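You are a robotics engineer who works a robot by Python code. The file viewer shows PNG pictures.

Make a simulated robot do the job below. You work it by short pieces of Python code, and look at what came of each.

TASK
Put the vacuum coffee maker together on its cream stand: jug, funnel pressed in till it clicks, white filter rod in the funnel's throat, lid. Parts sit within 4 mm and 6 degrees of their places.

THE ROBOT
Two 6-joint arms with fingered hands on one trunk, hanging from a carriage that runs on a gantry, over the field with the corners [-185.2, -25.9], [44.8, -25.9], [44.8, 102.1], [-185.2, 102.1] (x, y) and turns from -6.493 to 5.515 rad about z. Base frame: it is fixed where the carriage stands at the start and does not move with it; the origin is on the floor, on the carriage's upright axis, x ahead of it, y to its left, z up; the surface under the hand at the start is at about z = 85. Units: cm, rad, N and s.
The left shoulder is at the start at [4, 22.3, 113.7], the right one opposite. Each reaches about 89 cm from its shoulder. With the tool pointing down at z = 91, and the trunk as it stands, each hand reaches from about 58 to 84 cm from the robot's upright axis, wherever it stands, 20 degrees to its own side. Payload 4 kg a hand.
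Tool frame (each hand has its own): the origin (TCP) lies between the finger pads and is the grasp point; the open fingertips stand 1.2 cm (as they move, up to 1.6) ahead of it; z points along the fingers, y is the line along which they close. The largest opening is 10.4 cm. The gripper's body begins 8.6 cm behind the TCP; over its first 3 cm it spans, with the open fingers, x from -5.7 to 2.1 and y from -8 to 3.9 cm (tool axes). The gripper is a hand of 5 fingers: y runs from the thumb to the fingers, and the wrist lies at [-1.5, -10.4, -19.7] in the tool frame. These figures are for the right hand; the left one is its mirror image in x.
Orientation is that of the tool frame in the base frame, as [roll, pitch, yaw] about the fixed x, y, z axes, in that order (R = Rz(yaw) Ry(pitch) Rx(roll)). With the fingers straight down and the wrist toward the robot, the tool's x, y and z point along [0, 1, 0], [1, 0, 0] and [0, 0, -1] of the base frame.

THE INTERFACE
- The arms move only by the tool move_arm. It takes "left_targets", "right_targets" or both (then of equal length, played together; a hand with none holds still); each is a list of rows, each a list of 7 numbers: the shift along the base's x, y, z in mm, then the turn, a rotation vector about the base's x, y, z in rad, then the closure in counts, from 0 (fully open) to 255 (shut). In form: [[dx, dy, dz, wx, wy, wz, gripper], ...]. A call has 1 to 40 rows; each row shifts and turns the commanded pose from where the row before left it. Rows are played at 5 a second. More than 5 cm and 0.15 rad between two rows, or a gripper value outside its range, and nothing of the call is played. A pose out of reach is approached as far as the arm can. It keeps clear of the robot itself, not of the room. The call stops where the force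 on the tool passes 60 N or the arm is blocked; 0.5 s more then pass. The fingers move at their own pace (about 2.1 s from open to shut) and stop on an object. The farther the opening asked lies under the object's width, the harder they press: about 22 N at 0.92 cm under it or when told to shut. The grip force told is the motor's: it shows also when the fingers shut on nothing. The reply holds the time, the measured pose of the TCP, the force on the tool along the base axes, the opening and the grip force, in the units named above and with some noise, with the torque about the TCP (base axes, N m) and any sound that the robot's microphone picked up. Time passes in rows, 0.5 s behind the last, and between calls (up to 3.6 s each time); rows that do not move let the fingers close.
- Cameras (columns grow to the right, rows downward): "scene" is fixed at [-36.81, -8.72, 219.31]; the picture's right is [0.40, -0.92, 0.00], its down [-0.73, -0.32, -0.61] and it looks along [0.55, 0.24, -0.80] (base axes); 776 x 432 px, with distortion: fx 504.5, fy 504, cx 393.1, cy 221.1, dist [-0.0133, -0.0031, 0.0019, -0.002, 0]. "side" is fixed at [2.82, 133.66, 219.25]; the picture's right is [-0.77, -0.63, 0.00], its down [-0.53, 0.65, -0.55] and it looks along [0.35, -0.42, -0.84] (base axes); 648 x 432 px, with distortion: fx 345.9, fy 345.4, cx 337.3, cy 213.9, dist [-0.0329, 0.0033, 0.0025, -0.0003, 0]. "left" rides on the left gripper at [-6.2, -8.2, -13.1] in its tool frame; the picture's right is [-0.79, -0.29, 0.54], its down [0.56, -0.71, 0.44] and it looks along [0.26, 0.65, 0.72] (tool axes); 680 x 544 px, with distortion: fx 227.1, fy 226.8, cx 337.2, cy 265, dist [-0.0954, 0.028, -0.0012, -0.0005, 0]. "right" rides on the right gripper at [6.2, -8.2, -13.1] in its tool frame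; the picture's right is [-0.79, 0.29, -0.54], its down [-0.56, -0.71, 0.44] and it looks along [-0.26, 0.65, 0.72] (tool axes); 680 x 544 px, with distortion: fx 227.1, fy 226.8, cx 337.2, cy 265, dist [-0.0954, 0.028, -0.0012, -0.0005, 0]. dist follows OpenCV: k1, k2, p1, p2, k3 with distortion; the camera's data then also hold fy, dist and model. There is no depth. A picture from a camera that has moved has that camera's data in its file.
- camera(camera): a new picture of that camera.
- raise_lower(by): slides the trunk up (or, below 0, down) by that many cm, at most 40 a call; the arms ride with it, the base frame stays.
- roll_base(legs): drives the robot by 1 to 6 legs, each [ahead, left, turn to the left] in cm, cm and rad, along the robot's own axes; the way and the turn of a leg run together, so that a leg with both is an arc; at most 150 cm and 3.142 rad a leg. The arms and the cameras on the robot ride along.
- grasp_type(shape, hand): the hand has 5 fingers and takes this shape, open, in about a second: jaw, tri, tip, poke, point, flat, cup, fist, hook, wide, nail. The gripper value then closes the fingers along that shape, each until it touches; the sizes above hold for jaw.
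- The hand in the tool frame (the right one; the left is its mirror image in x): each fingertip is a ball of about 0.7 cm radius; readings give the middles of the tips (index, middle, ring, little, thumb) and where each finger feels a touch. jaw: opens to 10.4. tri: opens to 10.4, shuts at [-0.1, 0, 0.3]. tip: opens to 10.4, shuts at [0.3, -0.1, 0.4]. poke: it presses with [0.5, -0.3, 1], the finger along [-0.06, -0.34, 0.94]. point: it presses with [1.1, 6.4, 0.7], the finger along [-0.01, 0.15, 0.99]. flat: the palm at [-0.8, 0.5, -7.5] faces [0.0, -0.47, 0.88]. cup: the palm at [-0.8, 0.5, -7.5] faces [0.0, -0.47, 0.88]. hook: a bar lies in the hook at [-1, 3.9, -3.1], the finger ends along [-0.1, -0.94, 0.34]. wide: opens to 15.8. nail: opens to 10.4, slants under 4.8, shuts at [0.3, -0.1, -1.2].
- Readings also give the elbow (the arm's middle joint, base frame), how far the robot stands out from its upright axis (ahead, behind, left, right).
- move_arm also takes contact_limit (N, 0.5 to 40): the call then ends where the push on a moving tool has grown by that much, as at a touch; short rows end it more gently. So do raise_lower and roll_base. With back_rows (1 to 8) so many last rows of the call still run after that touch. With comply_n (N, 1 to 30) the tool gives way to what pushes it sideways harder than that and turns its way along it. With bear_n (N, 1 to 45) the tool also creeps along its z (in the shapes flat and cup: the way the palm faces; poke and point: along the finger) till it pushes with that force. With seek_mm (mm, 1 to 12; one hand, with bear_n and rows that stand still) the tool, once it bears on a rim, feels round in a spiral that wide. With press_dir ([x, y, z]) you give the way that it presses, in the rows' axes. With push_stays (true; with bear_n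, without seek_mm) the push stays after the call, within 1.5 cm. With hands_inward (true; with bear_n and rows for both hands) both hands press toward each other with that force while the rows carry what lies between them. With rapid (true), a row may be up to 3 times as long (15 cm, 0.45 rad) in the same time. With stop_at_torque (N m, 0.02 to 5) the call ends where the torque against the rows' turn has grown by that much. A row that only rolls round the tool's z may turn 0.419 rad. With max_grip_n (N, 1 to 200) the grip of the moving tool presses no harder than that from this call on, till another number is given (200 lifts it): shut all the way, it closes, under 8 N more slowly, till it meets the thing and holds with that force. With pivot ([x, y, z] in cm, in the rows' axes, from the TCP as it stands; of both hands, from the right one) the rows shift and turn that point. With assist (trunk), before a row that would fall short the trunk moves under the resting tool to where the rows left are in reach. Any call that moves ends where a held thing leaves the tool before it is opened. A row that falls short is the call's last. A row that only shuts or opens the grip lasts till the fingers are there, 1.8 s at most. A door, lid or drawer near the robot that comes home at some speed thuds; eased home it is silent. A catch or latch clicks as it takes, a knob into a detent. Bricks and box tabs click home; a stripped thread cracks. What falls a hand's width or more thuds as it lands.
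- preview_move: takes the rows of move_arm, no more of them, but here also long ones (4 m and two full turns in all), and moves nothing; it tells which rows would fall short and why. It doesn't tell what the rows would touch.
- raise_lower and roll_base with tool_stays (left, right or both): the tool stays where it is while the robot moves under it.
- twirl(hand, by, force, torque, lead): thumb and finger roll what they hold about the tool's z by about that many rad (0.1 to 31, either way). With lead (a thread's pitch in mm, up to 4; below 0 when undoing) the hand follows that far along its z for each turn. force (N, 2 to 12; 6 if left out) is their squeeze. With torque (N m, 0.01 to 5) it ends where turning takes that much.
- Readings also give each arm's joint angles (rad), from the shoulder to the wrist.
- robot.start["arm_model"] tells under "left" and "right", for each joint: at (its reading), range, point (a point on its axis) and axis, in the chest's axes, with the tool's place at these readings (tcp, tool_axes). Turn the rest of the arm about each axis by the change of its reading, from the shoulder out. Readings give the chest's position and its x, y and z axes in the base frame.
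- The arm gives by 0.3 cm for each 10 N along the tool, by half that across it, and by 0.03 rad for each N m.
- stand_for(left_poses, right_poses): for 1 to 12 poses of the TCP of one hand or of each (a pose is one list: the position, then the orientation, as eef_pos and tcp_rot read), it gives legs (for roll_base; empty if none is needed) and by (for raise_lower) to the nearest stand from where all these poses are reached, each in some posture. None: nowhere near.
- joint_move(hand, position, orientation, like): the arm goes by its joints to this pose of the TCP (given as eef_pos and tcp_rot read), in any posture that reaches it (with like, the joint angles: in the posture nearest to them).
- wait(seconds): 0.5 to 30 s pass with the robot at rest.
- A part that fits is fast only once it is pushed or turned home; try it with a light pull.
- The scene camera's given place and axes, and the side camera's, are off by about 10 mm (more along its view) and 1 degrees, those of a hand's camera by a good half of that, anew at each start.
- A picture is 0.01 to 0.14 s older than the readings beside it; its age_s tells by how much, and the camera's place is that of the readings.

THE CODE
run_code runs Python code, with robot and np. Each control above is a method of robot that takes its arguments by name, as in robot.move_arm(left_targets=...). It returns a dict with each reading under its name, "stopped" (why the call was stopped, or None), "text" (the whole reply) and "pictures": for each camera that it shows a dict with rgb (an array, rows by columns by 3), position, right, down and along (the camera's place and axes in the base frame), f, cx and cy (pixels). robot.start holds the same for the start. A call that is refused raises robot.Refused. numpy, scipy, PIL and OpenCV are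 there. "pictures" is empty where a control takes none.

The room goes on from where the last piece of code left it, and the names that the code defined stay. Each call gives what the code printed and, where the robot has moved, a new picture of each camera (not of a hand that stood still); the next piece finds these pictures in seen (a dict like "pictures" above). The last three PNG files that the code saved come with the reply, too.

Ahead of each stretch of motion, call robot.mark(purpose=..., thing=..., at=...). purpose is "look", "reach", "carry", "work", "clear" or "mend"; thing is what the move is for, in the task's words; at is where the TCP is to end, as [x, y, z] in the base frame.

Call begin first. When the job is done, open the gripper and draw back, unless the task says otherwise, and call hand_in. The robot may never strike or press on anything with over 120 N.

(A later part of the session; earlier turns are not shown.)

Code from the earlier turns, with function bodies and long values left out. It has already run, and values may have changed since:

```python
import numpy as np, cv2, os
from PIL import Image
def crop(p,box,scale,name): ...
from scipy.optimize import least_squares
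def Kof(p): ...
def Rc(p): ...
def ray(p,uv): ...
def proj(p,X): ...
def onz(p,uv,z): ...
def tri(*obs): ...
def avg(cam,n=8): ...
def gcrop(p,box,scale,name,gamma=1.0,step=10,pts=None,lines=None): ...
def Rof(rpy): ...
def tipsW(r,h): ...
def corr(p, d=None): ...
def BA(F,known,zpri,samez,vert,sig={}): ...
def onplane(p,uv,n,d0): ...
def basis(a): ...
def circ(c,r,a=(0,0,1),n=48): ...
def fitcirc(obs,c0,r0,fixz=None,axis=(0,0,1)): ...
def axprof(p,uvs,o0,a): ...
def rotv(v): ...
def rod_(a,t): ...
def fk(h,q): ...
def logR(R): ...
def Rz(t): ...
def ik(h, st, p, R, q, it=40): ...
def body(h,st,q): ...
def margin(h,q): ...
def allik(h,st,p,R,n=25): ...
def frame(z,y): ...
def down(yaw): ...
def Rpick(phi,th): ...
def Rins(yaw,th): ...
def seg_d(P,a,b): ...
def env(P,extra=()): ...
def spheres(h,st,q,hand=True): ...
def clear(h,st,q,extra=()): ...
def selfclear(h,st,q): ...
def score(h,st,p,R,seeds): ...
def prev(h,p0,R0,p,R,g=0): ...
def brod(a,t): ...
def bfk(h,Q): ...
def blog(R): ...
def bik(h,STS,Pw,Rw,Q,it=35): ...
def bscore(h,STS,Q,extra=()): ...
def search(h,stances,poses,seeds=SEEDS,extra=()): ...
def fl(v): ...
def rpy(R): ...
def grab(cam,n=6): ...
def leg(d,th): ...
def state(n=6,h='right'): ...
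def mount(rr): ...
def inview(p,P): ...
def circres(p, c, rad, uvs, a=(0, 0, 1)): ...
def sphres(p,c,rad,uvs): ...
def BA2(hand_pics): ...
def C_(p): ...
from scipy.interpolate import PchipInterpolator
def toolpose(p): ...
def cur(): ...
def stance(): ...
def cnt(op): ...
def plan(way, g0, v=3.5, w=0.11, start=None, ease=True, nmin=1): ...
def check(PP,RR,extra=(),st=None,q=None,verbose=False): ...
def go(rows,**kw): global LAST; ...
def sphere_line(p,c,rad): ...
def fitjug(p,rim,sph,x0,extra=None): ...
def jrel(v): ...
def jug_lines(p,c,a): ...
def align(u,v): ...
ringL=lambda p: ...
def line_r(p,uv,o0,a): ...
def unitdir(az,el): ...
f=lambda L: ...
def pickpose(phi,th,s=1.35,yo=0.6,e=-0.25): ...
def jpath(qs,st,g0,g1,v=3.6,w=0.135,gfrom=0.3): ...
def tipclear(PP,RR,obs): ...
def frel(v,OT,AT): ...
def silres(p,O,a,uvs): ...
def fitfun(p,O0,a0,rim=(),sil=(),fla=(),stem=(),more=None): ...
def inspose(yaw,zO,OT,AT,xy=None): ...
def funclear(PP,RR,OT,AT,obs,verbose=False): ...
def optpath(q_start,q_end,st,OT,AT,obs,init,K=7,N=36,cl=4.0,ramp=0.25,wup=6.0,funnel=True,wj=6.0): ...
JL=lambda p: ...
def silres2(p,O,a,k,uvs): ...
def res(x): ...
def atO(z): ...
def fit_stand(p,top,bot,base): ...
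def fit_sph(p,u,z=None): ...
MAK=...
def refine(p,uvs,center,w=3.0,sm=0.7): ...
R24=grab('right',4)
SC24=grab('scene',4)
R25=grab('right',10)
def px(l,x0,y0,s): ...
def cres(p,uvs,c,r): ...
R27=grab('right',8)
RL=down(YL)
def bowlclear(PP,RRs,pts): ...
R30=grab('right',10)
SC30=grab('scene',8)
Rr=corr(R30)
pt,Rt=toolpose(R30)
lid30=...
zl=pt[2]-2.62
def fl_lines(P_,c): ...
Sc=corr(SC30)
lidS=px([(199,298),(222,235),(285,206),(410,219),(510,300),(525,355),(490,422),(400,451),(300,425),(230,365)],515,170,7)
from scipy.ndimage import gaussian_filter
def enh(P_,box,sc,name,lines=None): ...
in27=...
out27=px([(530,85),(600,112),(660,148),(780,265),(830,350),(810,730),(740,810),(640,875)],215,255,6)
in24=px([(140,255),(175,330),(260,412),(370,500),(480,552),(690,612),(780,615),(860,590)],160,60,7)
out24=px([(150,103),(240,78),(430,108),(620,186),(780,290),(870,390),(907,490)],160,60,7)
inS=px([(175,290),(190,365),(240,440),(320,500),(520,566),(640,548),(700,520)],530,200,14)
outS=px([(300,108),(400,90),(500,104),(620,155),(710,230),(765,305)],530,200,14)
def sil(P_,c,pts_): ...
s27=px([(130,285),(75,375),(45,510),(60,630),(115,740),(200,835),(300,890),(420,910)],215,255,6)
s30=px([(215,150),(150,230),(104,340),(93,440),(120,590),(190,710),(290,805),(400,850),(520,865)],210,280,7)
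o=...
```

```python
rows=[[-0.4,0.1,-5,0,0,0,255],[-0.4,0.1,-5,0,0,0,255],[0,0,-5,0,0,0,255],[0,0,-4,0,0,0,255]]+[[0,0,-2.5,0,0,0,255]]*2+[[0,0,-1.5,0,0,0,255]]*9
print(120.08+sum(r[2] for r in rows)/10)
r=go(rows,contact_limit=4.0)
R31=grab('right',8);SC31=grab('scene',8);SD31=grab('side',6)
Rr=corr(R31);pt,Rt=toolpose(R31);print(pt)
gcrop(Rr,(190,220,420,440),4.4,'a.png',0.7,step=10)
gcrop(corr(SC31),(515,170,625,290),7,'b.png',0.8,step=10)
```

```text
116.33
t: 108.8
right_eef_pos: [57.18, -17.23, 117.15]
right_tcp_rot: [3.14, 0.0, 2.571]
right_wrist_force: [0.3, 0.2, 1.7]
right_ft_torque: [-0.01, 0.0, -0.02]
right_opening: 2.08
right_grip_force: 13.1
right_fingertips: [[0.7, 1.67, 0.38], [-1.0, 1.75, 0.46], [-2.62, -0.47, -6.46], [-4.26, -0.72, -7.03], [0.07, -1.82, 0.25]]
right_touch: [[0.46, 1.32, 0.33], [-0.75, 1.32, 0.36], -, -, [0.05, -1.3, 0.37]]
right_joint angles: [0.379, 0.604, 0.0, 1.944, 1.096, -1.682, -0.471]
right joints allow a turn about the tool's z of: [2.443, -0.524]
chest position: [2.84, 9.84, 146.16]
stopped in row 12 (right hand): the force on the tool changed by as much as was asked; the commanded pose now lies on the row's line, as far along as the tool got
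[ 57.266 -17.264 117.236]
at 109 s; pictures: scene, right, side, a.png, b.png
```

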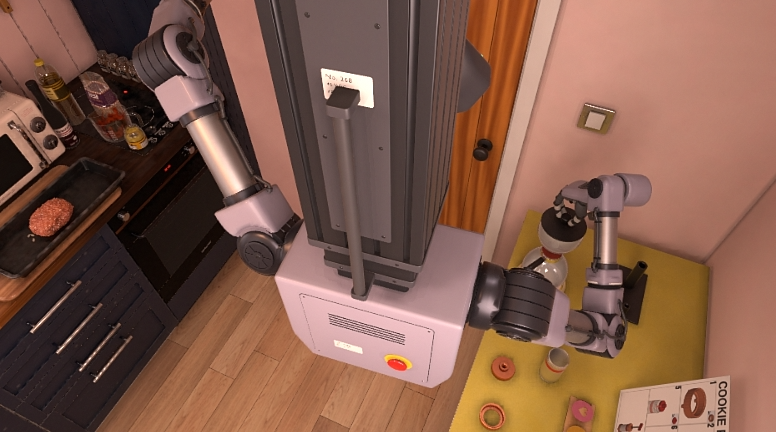

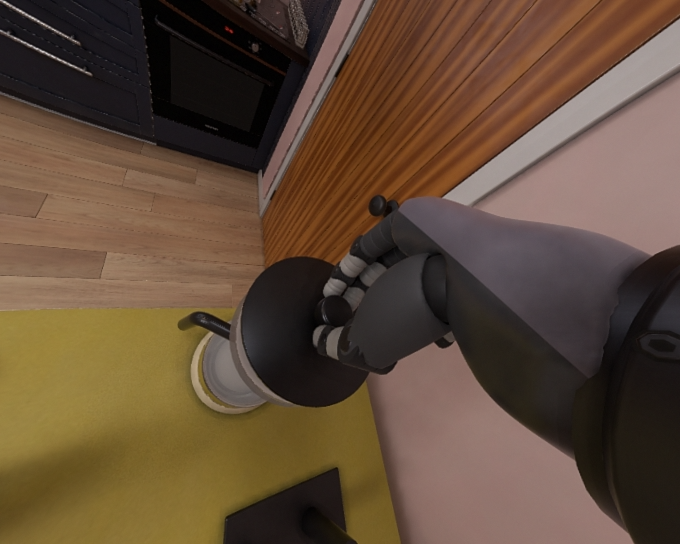

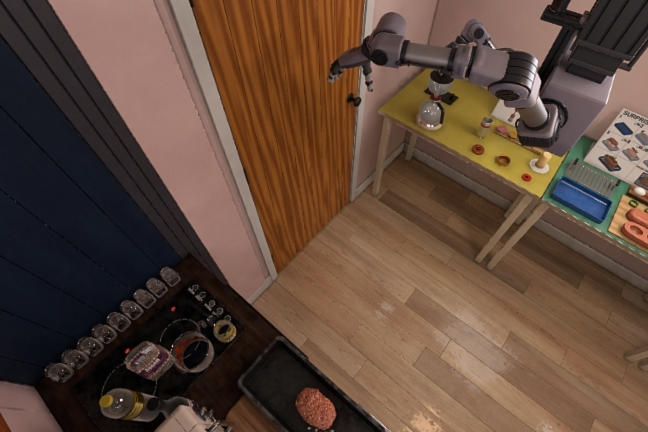

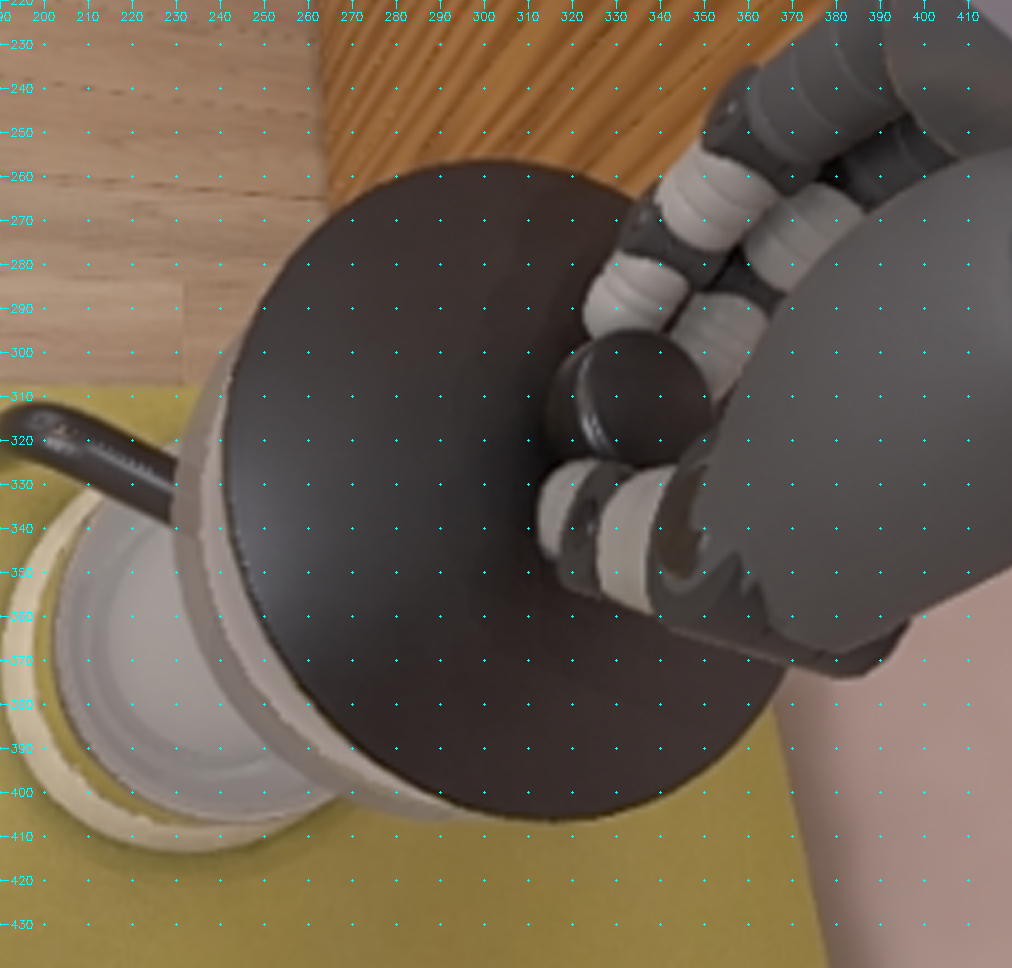

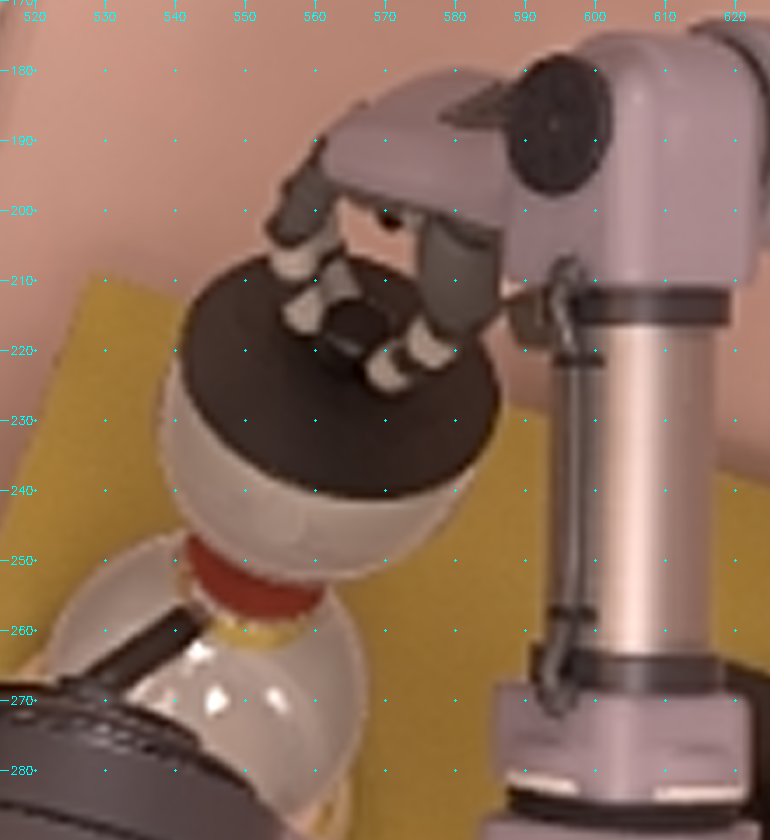

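```python
robot.mark(purpose='work',thing='lid',at=[57.2,-17.25,117.0])
r=go([[0,0,-1.2,0,0,0,255]]*8,contact_limit=11.0)
R32=grab('right',8);SC32=grab('scene',8)
Rr=corr(R32);pt,Rt=toolpose(R32);print(pt)
gcrop(Rr,(190,220,420,440),4.4,'a.png',0.7,step=10)
gcrop(corr(SC32),(515,170,625,290),7,'b.png',0.8,step=10)
```

```text
t: 110.9
right_eef_pos: [57.13, -17.2, 117.12]
right_tcp_rot: [3.136, 0.005, 2.571]
right_wrist_force: [-0.2, 0.0, 2.4]
right_ft_torque: [-0.01, 0.0, 0.01]
right_opening: 2.12
right_grip_force: 13.0
right_fingertips: [[0.68, 1.79, 0.29], [-1.0, 1.75, 0.46], [-2.62, -0.47, -6.46], [-4.26, -0.72, -7.03], [-0.01, -1.9, 0.31]]
right_touch: [[0.41, 1.29, 0.3], [-0.74, 1.12, 0.39], -, -, [0.02, -1.4, 0.26]]
right_joint angles: [0.374, 0.604, 0.0, 1.95, 1.096, -1.677, -0.471]
right joints allow a turn about the tool's z of: [2.443, -0.524]
chest position: [2.85, 9.84, 146.15]
stopped in row 8 (right hand): the force on the tool changed by as much as was asked; the commanded pose now lies on the row's line, as far along as the tool got
[ 57.14  -17.245 117.146]
at 111 s; pictures: scene, side, a.png, b.png
```

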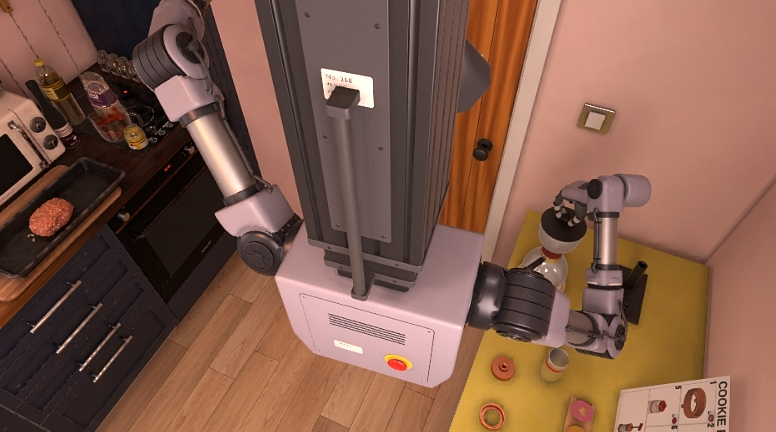

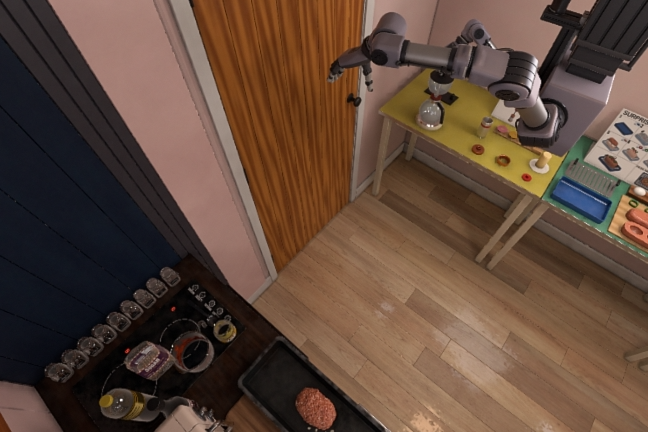

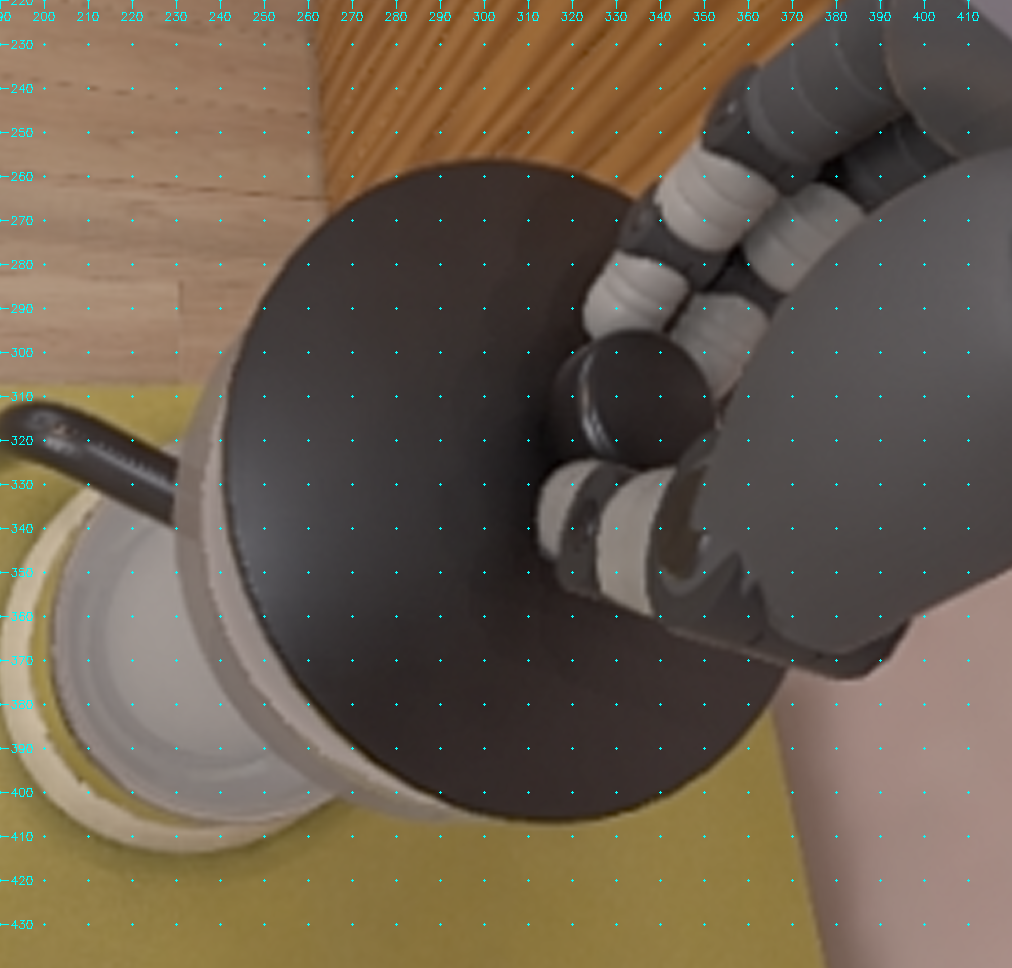

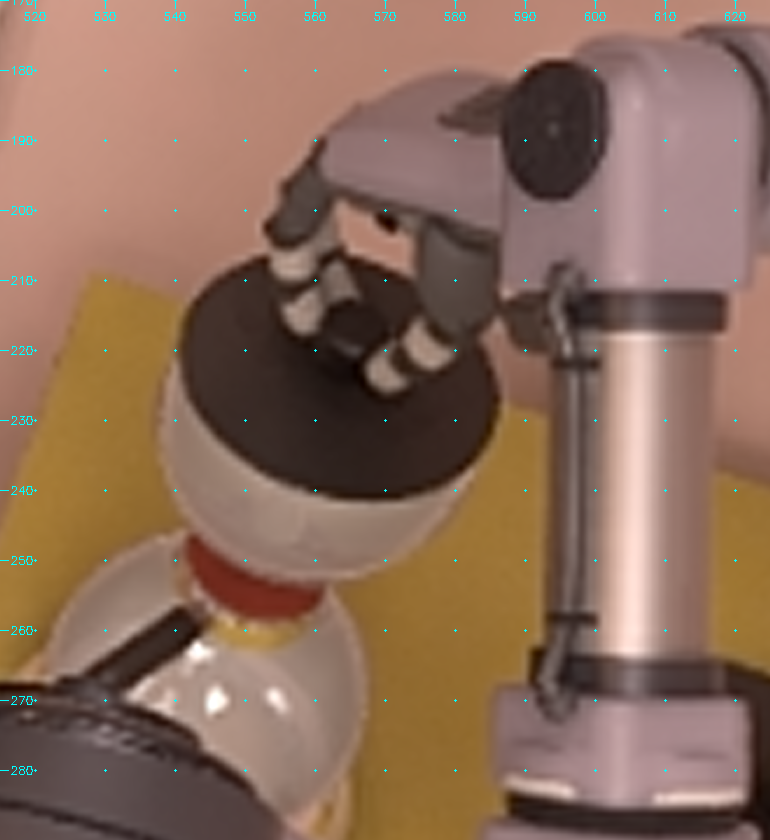

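```python
gl2=round(cnt(4.6))
p0=np.array([57.15,-17.23,117.2])
way=[((57.15,-17.4,120.2),RL,gl2),((57.0,-21,123.5),RL,80),((56.5,-30,124),RL,0),((56,-40,122),RL,0)]
rows,PP,RRs=plan(way,gl2,v=3.0,start=(p0,cur()[1]))
Qs=check(PP,RRs,MAK[:3]);print(PP.round(1))
rows=[[0,0,0.6,0,0,0,255],[0,0,0,0,0,0,gl2],[0,0,0,0,0,0,gl2]]+rows
pv=robot.preview_move(right_targets=rows)['text'];assert 'every row is in reach' in pv
robot.mark(purpose='clear',thing='lid',at=[56,-40,122])
r=go(rows,max_grip_n=200)
R33=grab('right',10);SC33=grab('scene',10);SD33=grab('side',10)
Rr=corr(R33);pt,Rt=toolpose(R33);print(pt)
u=proj(Rr,[(57.3,-17.2,102)])[0];print(u)
gcrop(Rr,(int(u[0])-110,int(u[1])-130,int(u[0])+110,int(u[1])+110),4.2,'a.png',0.8,step=20)
gcrop(corr(SC33),(515,195,605,300),8,'b.png',0.8,step=10)
gcrop(corr(SD33),(405,55,475,140),10,'c.png',0.8,step=10)
```

```text
n 12 ikerr 0.02 env 6.2 @ 0 jmargin 0.28 @ 2 min|q5| 1.5 maxdq 0.1 end [ 0.38  1.18  0.    1.49  1.67 -1.52 -0.88]
[[ 57.2 -17.2 117.2]
 [ 57.2 -17.2 118.2]
 [ 57.2 -17.4 120.1]
 [ 57.1 -18.8 122.4]
 [ 57.  -21.3 123.5]
 [ 56.9 -23.8 123.8]
 [ 56.7 -26.5 123.9]
 [ 56.5 -29.3 124. ]
 [ 56.4 -32.  123.9]
 [ 56.3 -34.6 123.5]
 [ 56.1 -37.2 122.9]
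 [ 56.  -39.1 122.3]
 [ 56.  -40.  122. ]]
t: 115.5
right_eef_pos: [55.96, -39.98, 121.69]
right_tcp_rot: [-3.14, 0.001, 2.571]
right_wrist_force: [-0.8, 1.4, 0.4]
right_ft_torque: [0.0, -0.05, 0.01]
right_opening: 9.74
right_grip_force: 0.0
right_fingertips: [[1.13, 5.54, 0.42], [-0.97, 5.95, 0.38], [-2.62, -0.64, -5.49], [-4.23, -0.98, -6.24], [-0.01, -6.05, 0.18]]
right_joint angles: [0.384, 1.173, 0.0, 1.489, 1.66, -1.524, -0.881]
right joints allow a turn about the tool's z of: [0.349, -0.349]
chest position: [2.84, 9.84, 146.16]
[ 55.973 -39.968 121.753]
[259.602 219.646]
at 130 s; pictures: scene, right, side, a.png, b.png, c.png
```

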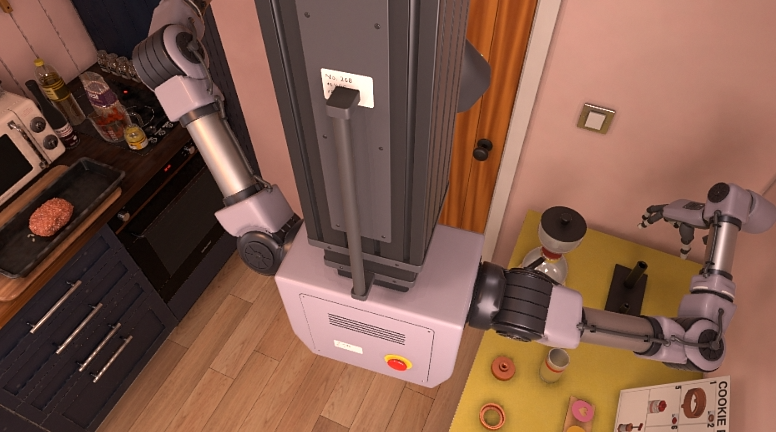

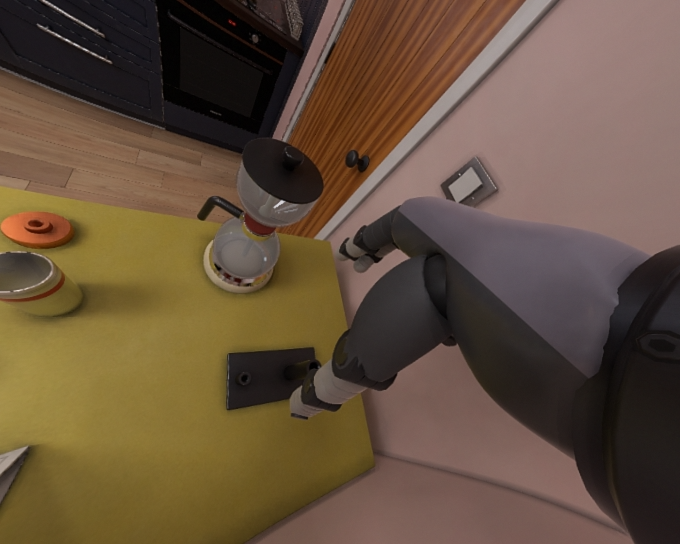

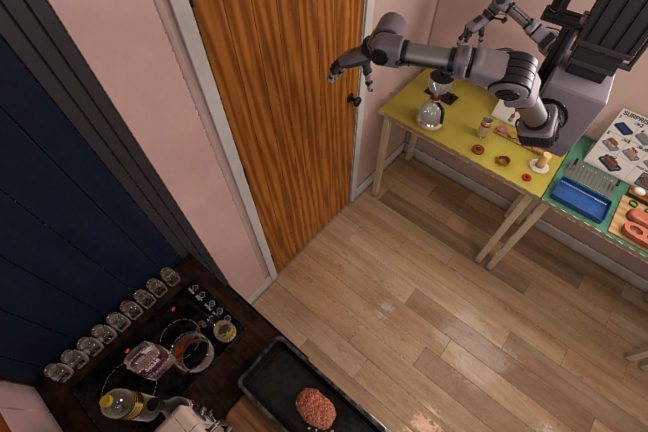

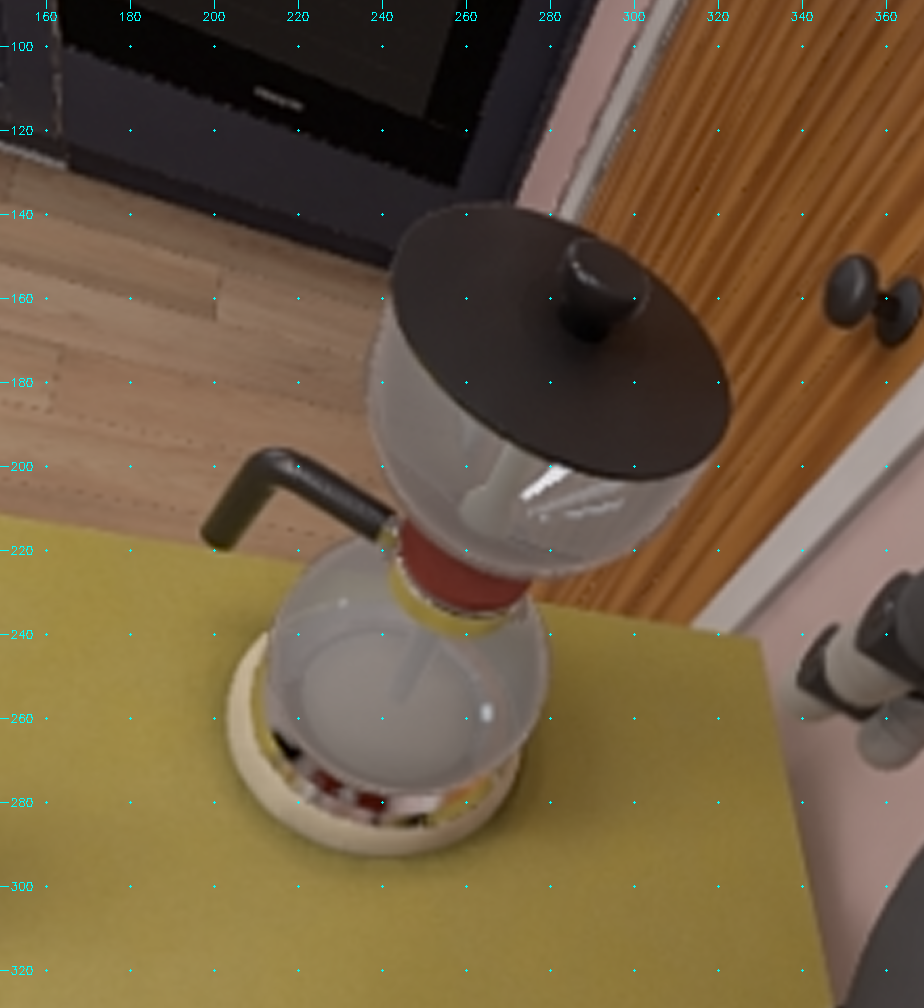

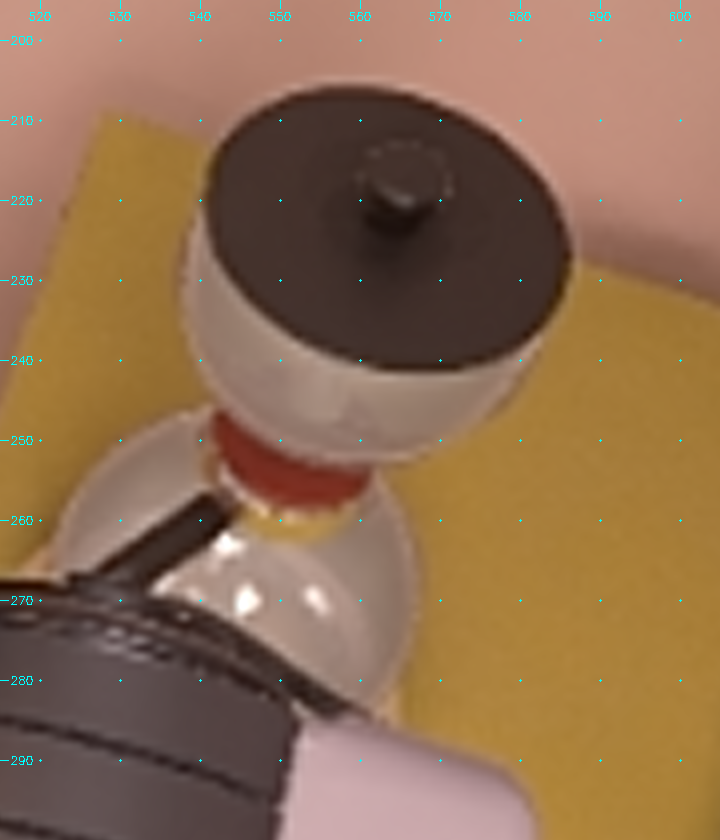

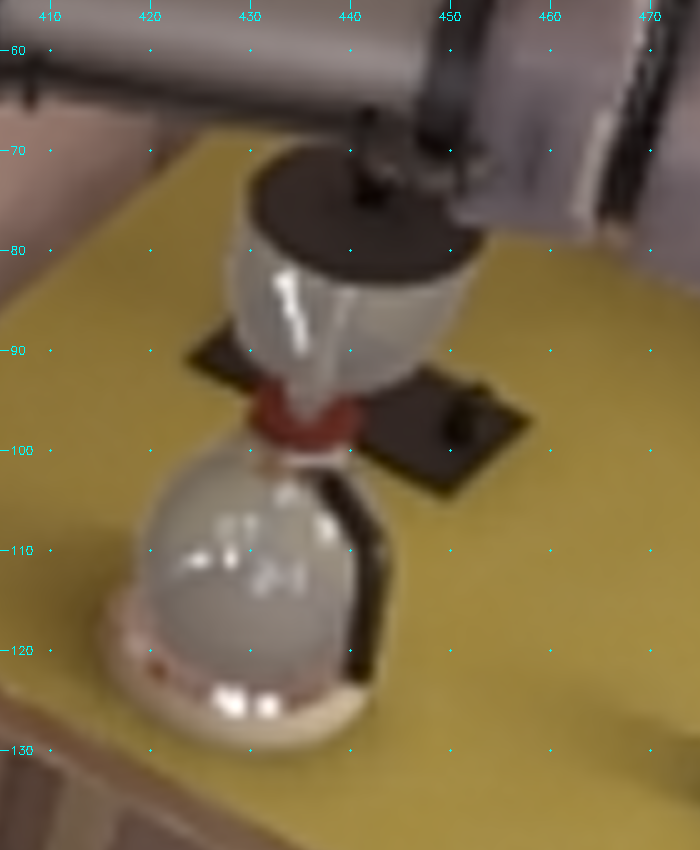

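```python
x0,y0=int(u[0])-110,int(u[1])-130
lidR=px([(391,285),(420,222),(485,202),(570,221),(680,296),(731,400),(705,460),(640,478),(540,455),(440,383)],x0,y0,4.2)
lidS=px([(204,200),(240,120),(345,86),(460,113),(540,175),(573,260),(535,338),(430,373),(320,350),(235,285)],515,195,8)
Sc=corr(SC33)
for nm,P_,l_ in [('hand',Rr,lidR),('scene',Sc,lidS)]:
    def res(x):
        a=np.array([x[3],x[4],1.]);a/=np.linalg.norm(a);L=proj(P_,circ(x[:3],5.96,a,360));out=[]
        for uv in l_:
            d=np.linalg.norm(L-uv,axis=1);i=d[:-1].argmin();t=L[i+1]-L[i-1 if i else -2];t/=np.linalg.norm(t);out.append(t[0]*(L[i]-uv)[1]-t[1]*(L[i]-uv)[0])
        return out+[(x[2]-114.45)*3]
    o=least_squares(res,[57.3,-17.2,114.45,0,0]);print(nm,o.x[:3].round(2),'tilt',np.degrees(o.x[3:]).round(1),np.sqrt(np.mean(o.fun**2)).round(2))
gcrop(Rr,(195,205,290,300),10,'a.png',0.8,step=10)
gcrop(corr(R24),(150,180,260,290),9,'b.png',0.8,step=10)
gcrop(corr(R27),(180,305,300,425),8,'c.png',0.8,step=10)
```

```text
hand [ 57.41 -17.25 114.44] tilt [-0.4 -1. ] 0.11
scene [ 57.15 -17.16 114.47] tilt [-1. -0.] 0.16
at 130 s; pictures: a.png, b.png, c.png
```

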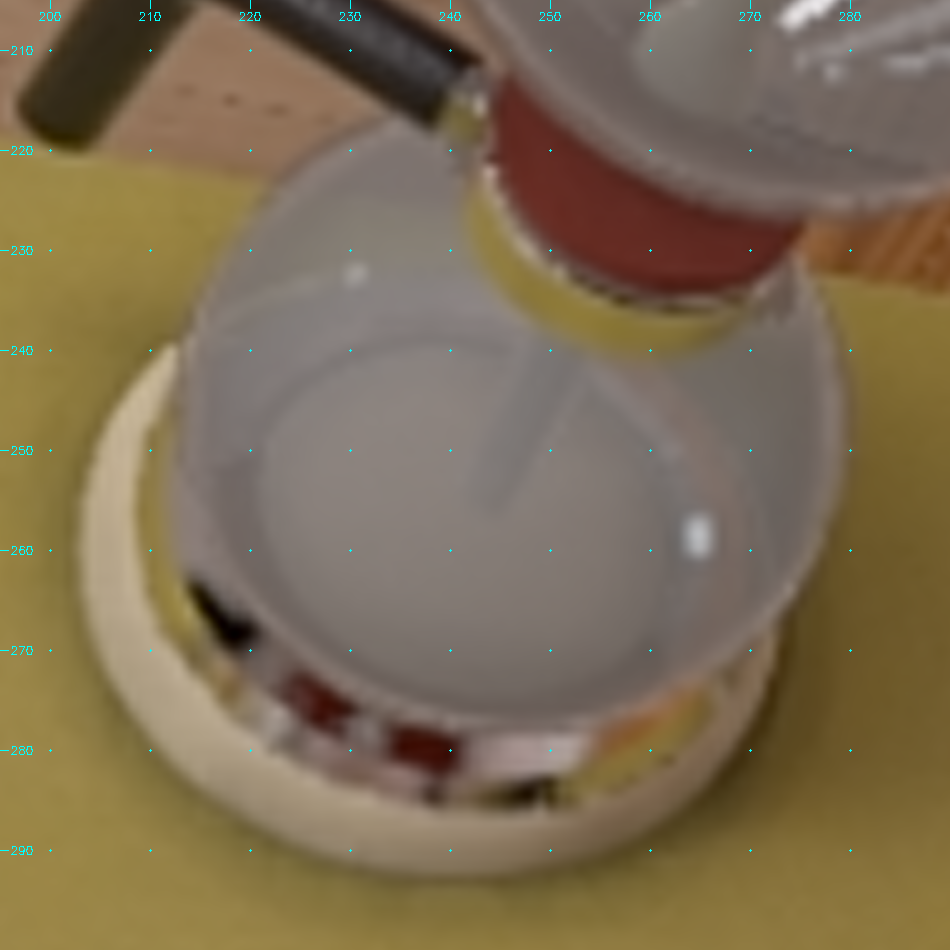

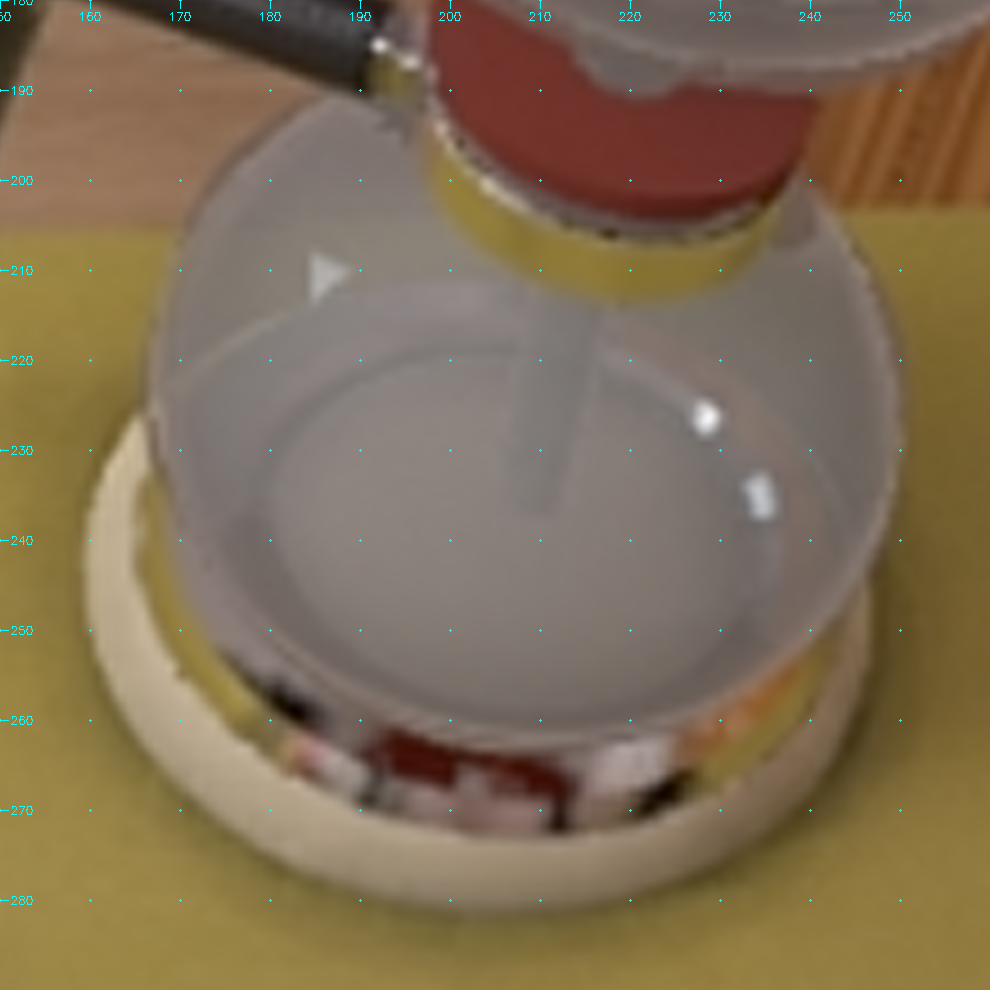

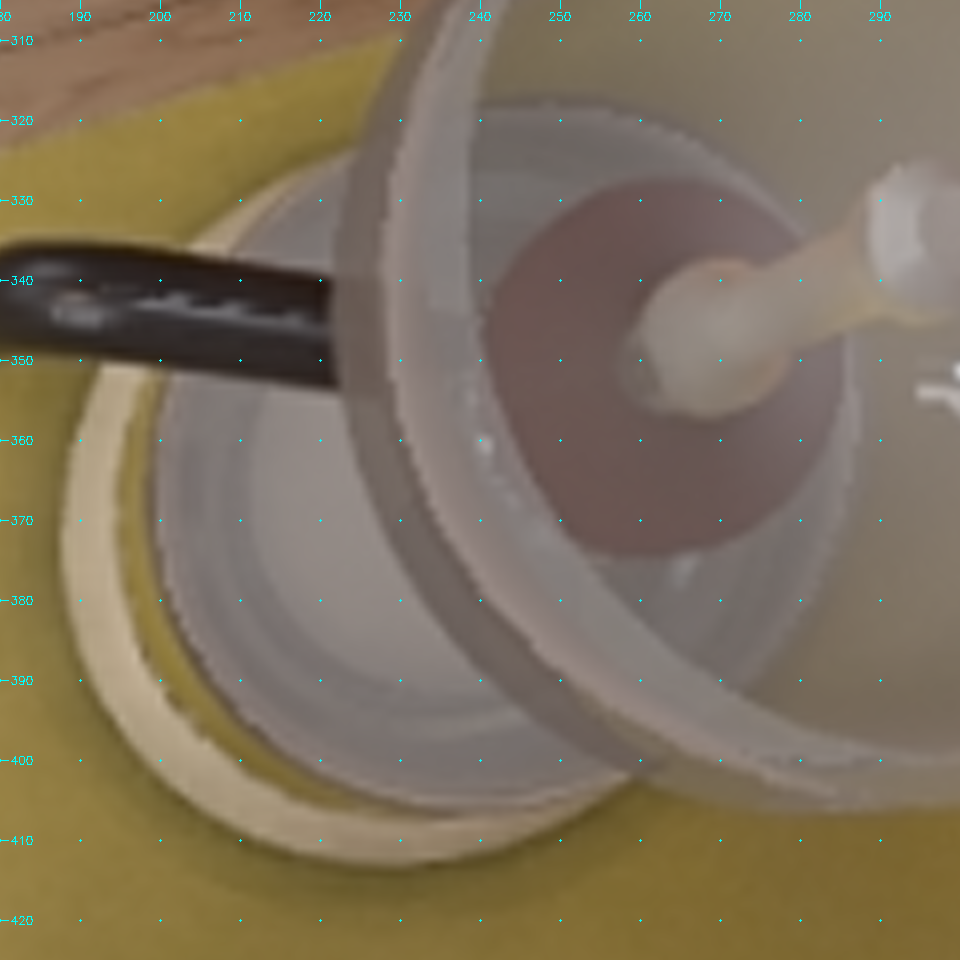

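```python
sph=px([(385,120),(280,175),(200,300),(180,420),(210,540),(320,660),(500,725),(660,700),(790,590),(853,420),(810,270)],195,205,10)
bot=px([(150,430),(133,520),(150,620),(230,720),(340,780),(480,812),(600,798),(700,745)],195,205,10)
base=px([(150,365),(95,450),(79,560),(120,700),(240,820),(440,880),(620,845),(735,760),(780,640)],195,205,10)
j,e=fit_sph(Rr,sph);print('jug',j.round(2),round(e,2))
o=least_squares(lambda x:list(circres(Rr,[x[0],x[1],87.0],x[2],bot))+list(circres(Rr,[x[0],x[1],85.35],x[3],base)*0.5)+[(x[2]-6.86)/0.1,(x[3]-7.9)/0.1],[57.5,-17.4,6.9,7.9]);print('stand',o.x.round(2),np.sqrt(np.mean(o.fun**2)).round(2))
s0=robot.start['pictures']['scene']['rgb'];s1=SC33['rgb']
Image.fromarray(np.hstack([s0[190:432,440:776],s1[190:432,440:776]])).resize((1344,484),Image.BICUBIC).save('a.png')
d0=robot.start['pictures']['side']['rgb'];d1=SD33['rgb']
Image.fromarray(np.hstack([d0[40:260,370:648],d1[40:260,370:648]])).resize((1390,550),Image.BICUBIC).save('b.png')
```

```text
jug [ 57.57 -17.04  92.32] 0.52
stand [ 57.4  -17.25   6.92   7.9 ] 0.39
at 130 s; pictures: a.png, b.png
```

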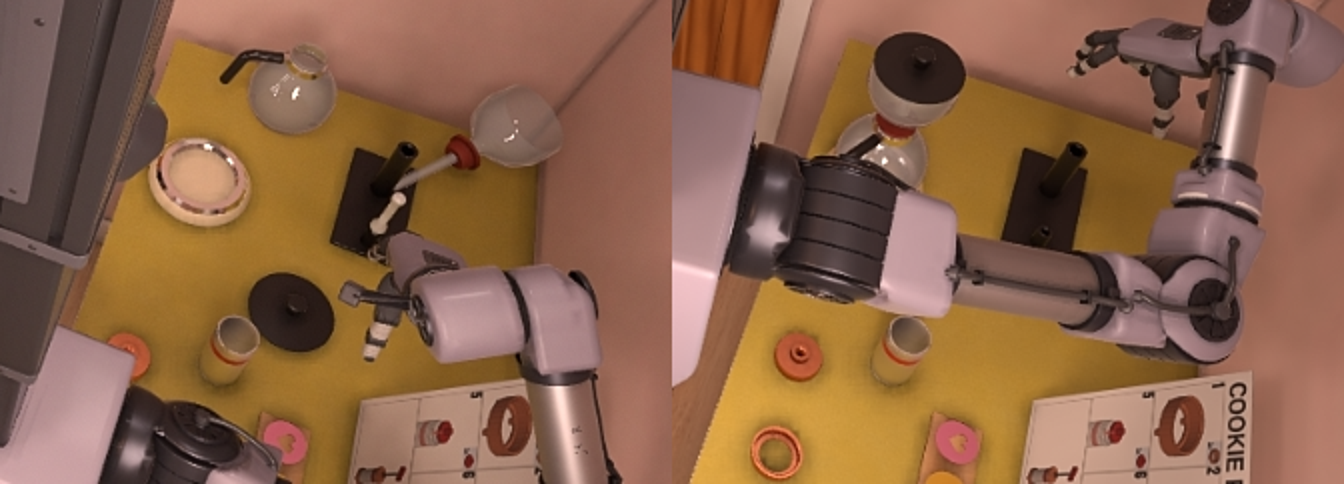

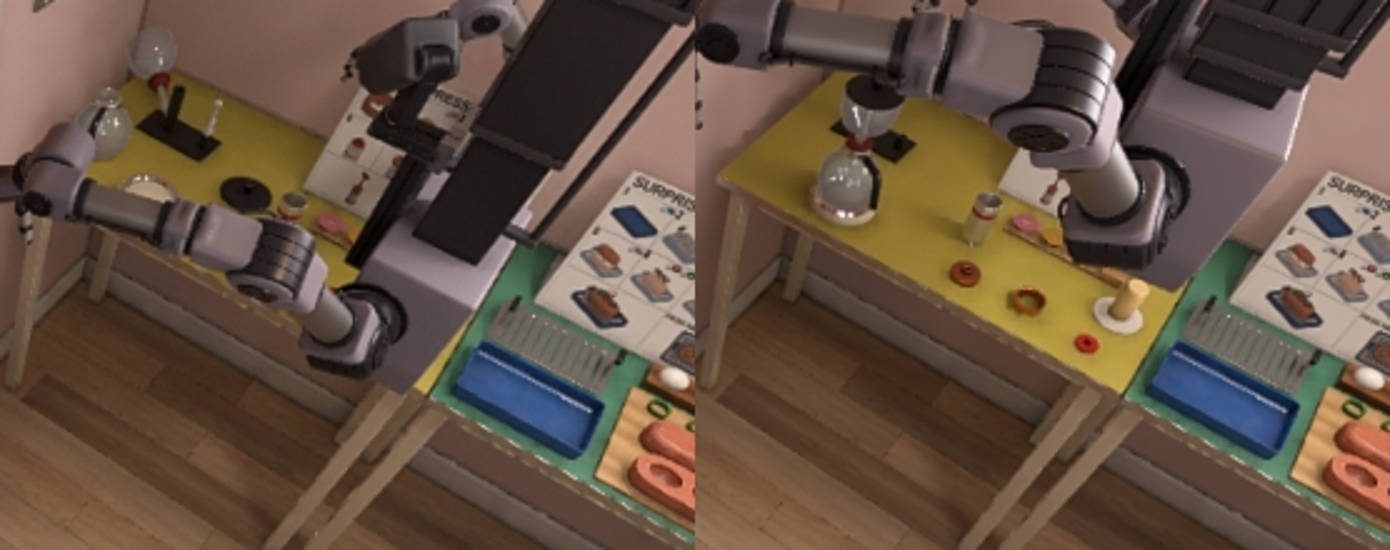

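```python
def js(P_,sph,bot,base):
    j,e=fit_sph(P_,sph)
    o=least_squares(lambda x:list(circres(P_,[x[0],x[1],87.0],x[2],bot))+list(circres(P_,[x[0],x[1],85.35],x[3],base)*0.5)+[(x[2]-6.86)/0.1,(x[3]-7.9)/0.1],[57.5,-17.4,6.9,7.9])
    print('jug',j.round(2),round(e,2),'stand',o.x.round(2),round(np.sqrt(np.mean(o.fun**2)),2),'offset mm',((j[:2]-o.x[:2])*10).round(1))
js(corr(R27),px([(225,260),(165,390),(152,510),(190,640),(300,760),(450,810),(600,785),(760,665),(850,480),(780,210),(660,120),(540,97),(380,145)],180,305,8),
   px([(140,380),(115,510),(150,660),(240,765),(390,815)],180,305,8),px([(190,245),(100,365),(62,530),(100,700),(220,820),(390,867),(560,830)],180,305,8))
js(corr(R24),px([(330,100),(220,180),(160,300),(148,420),(200,570),(330,690),(540,750),(720,715),(850,600),(905,420),(860,250)],150,180,9),
   px([(140,490),(135,570),(180,670),(300,775),(450,830),(600,835),(740,785),(820,700)],150,180,9),px([(135,415),(90,510),(85,600),(140,740),(290,855),(490,912),(700,880),(830,770),(873,630)],150,180,9))
js(Rr,sph,bot,base)
```

```text
jug [ 57.52 -17.28  92.21] 1.14 stand [ 57.35 -17.32   6.89   7.89] 0.26 offset mm [1.7 0.4]
jug [ 57.63 -17.34  92.29] 0.6 stand [ 57.54 -17.22   6.93   7.9 ] 0.32 offset mm [ 0.9 -1.2]
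jug [ 57.57 -17.04  92.32] 0.52 stand [ 57.4  -17.25   6.92   7.9 ] 0.39 offset mm [1.7 2.1]
at 130 s; pictures: none, as the robot has not moved
```

Request:
hand_in()

```text
Handed in.
```

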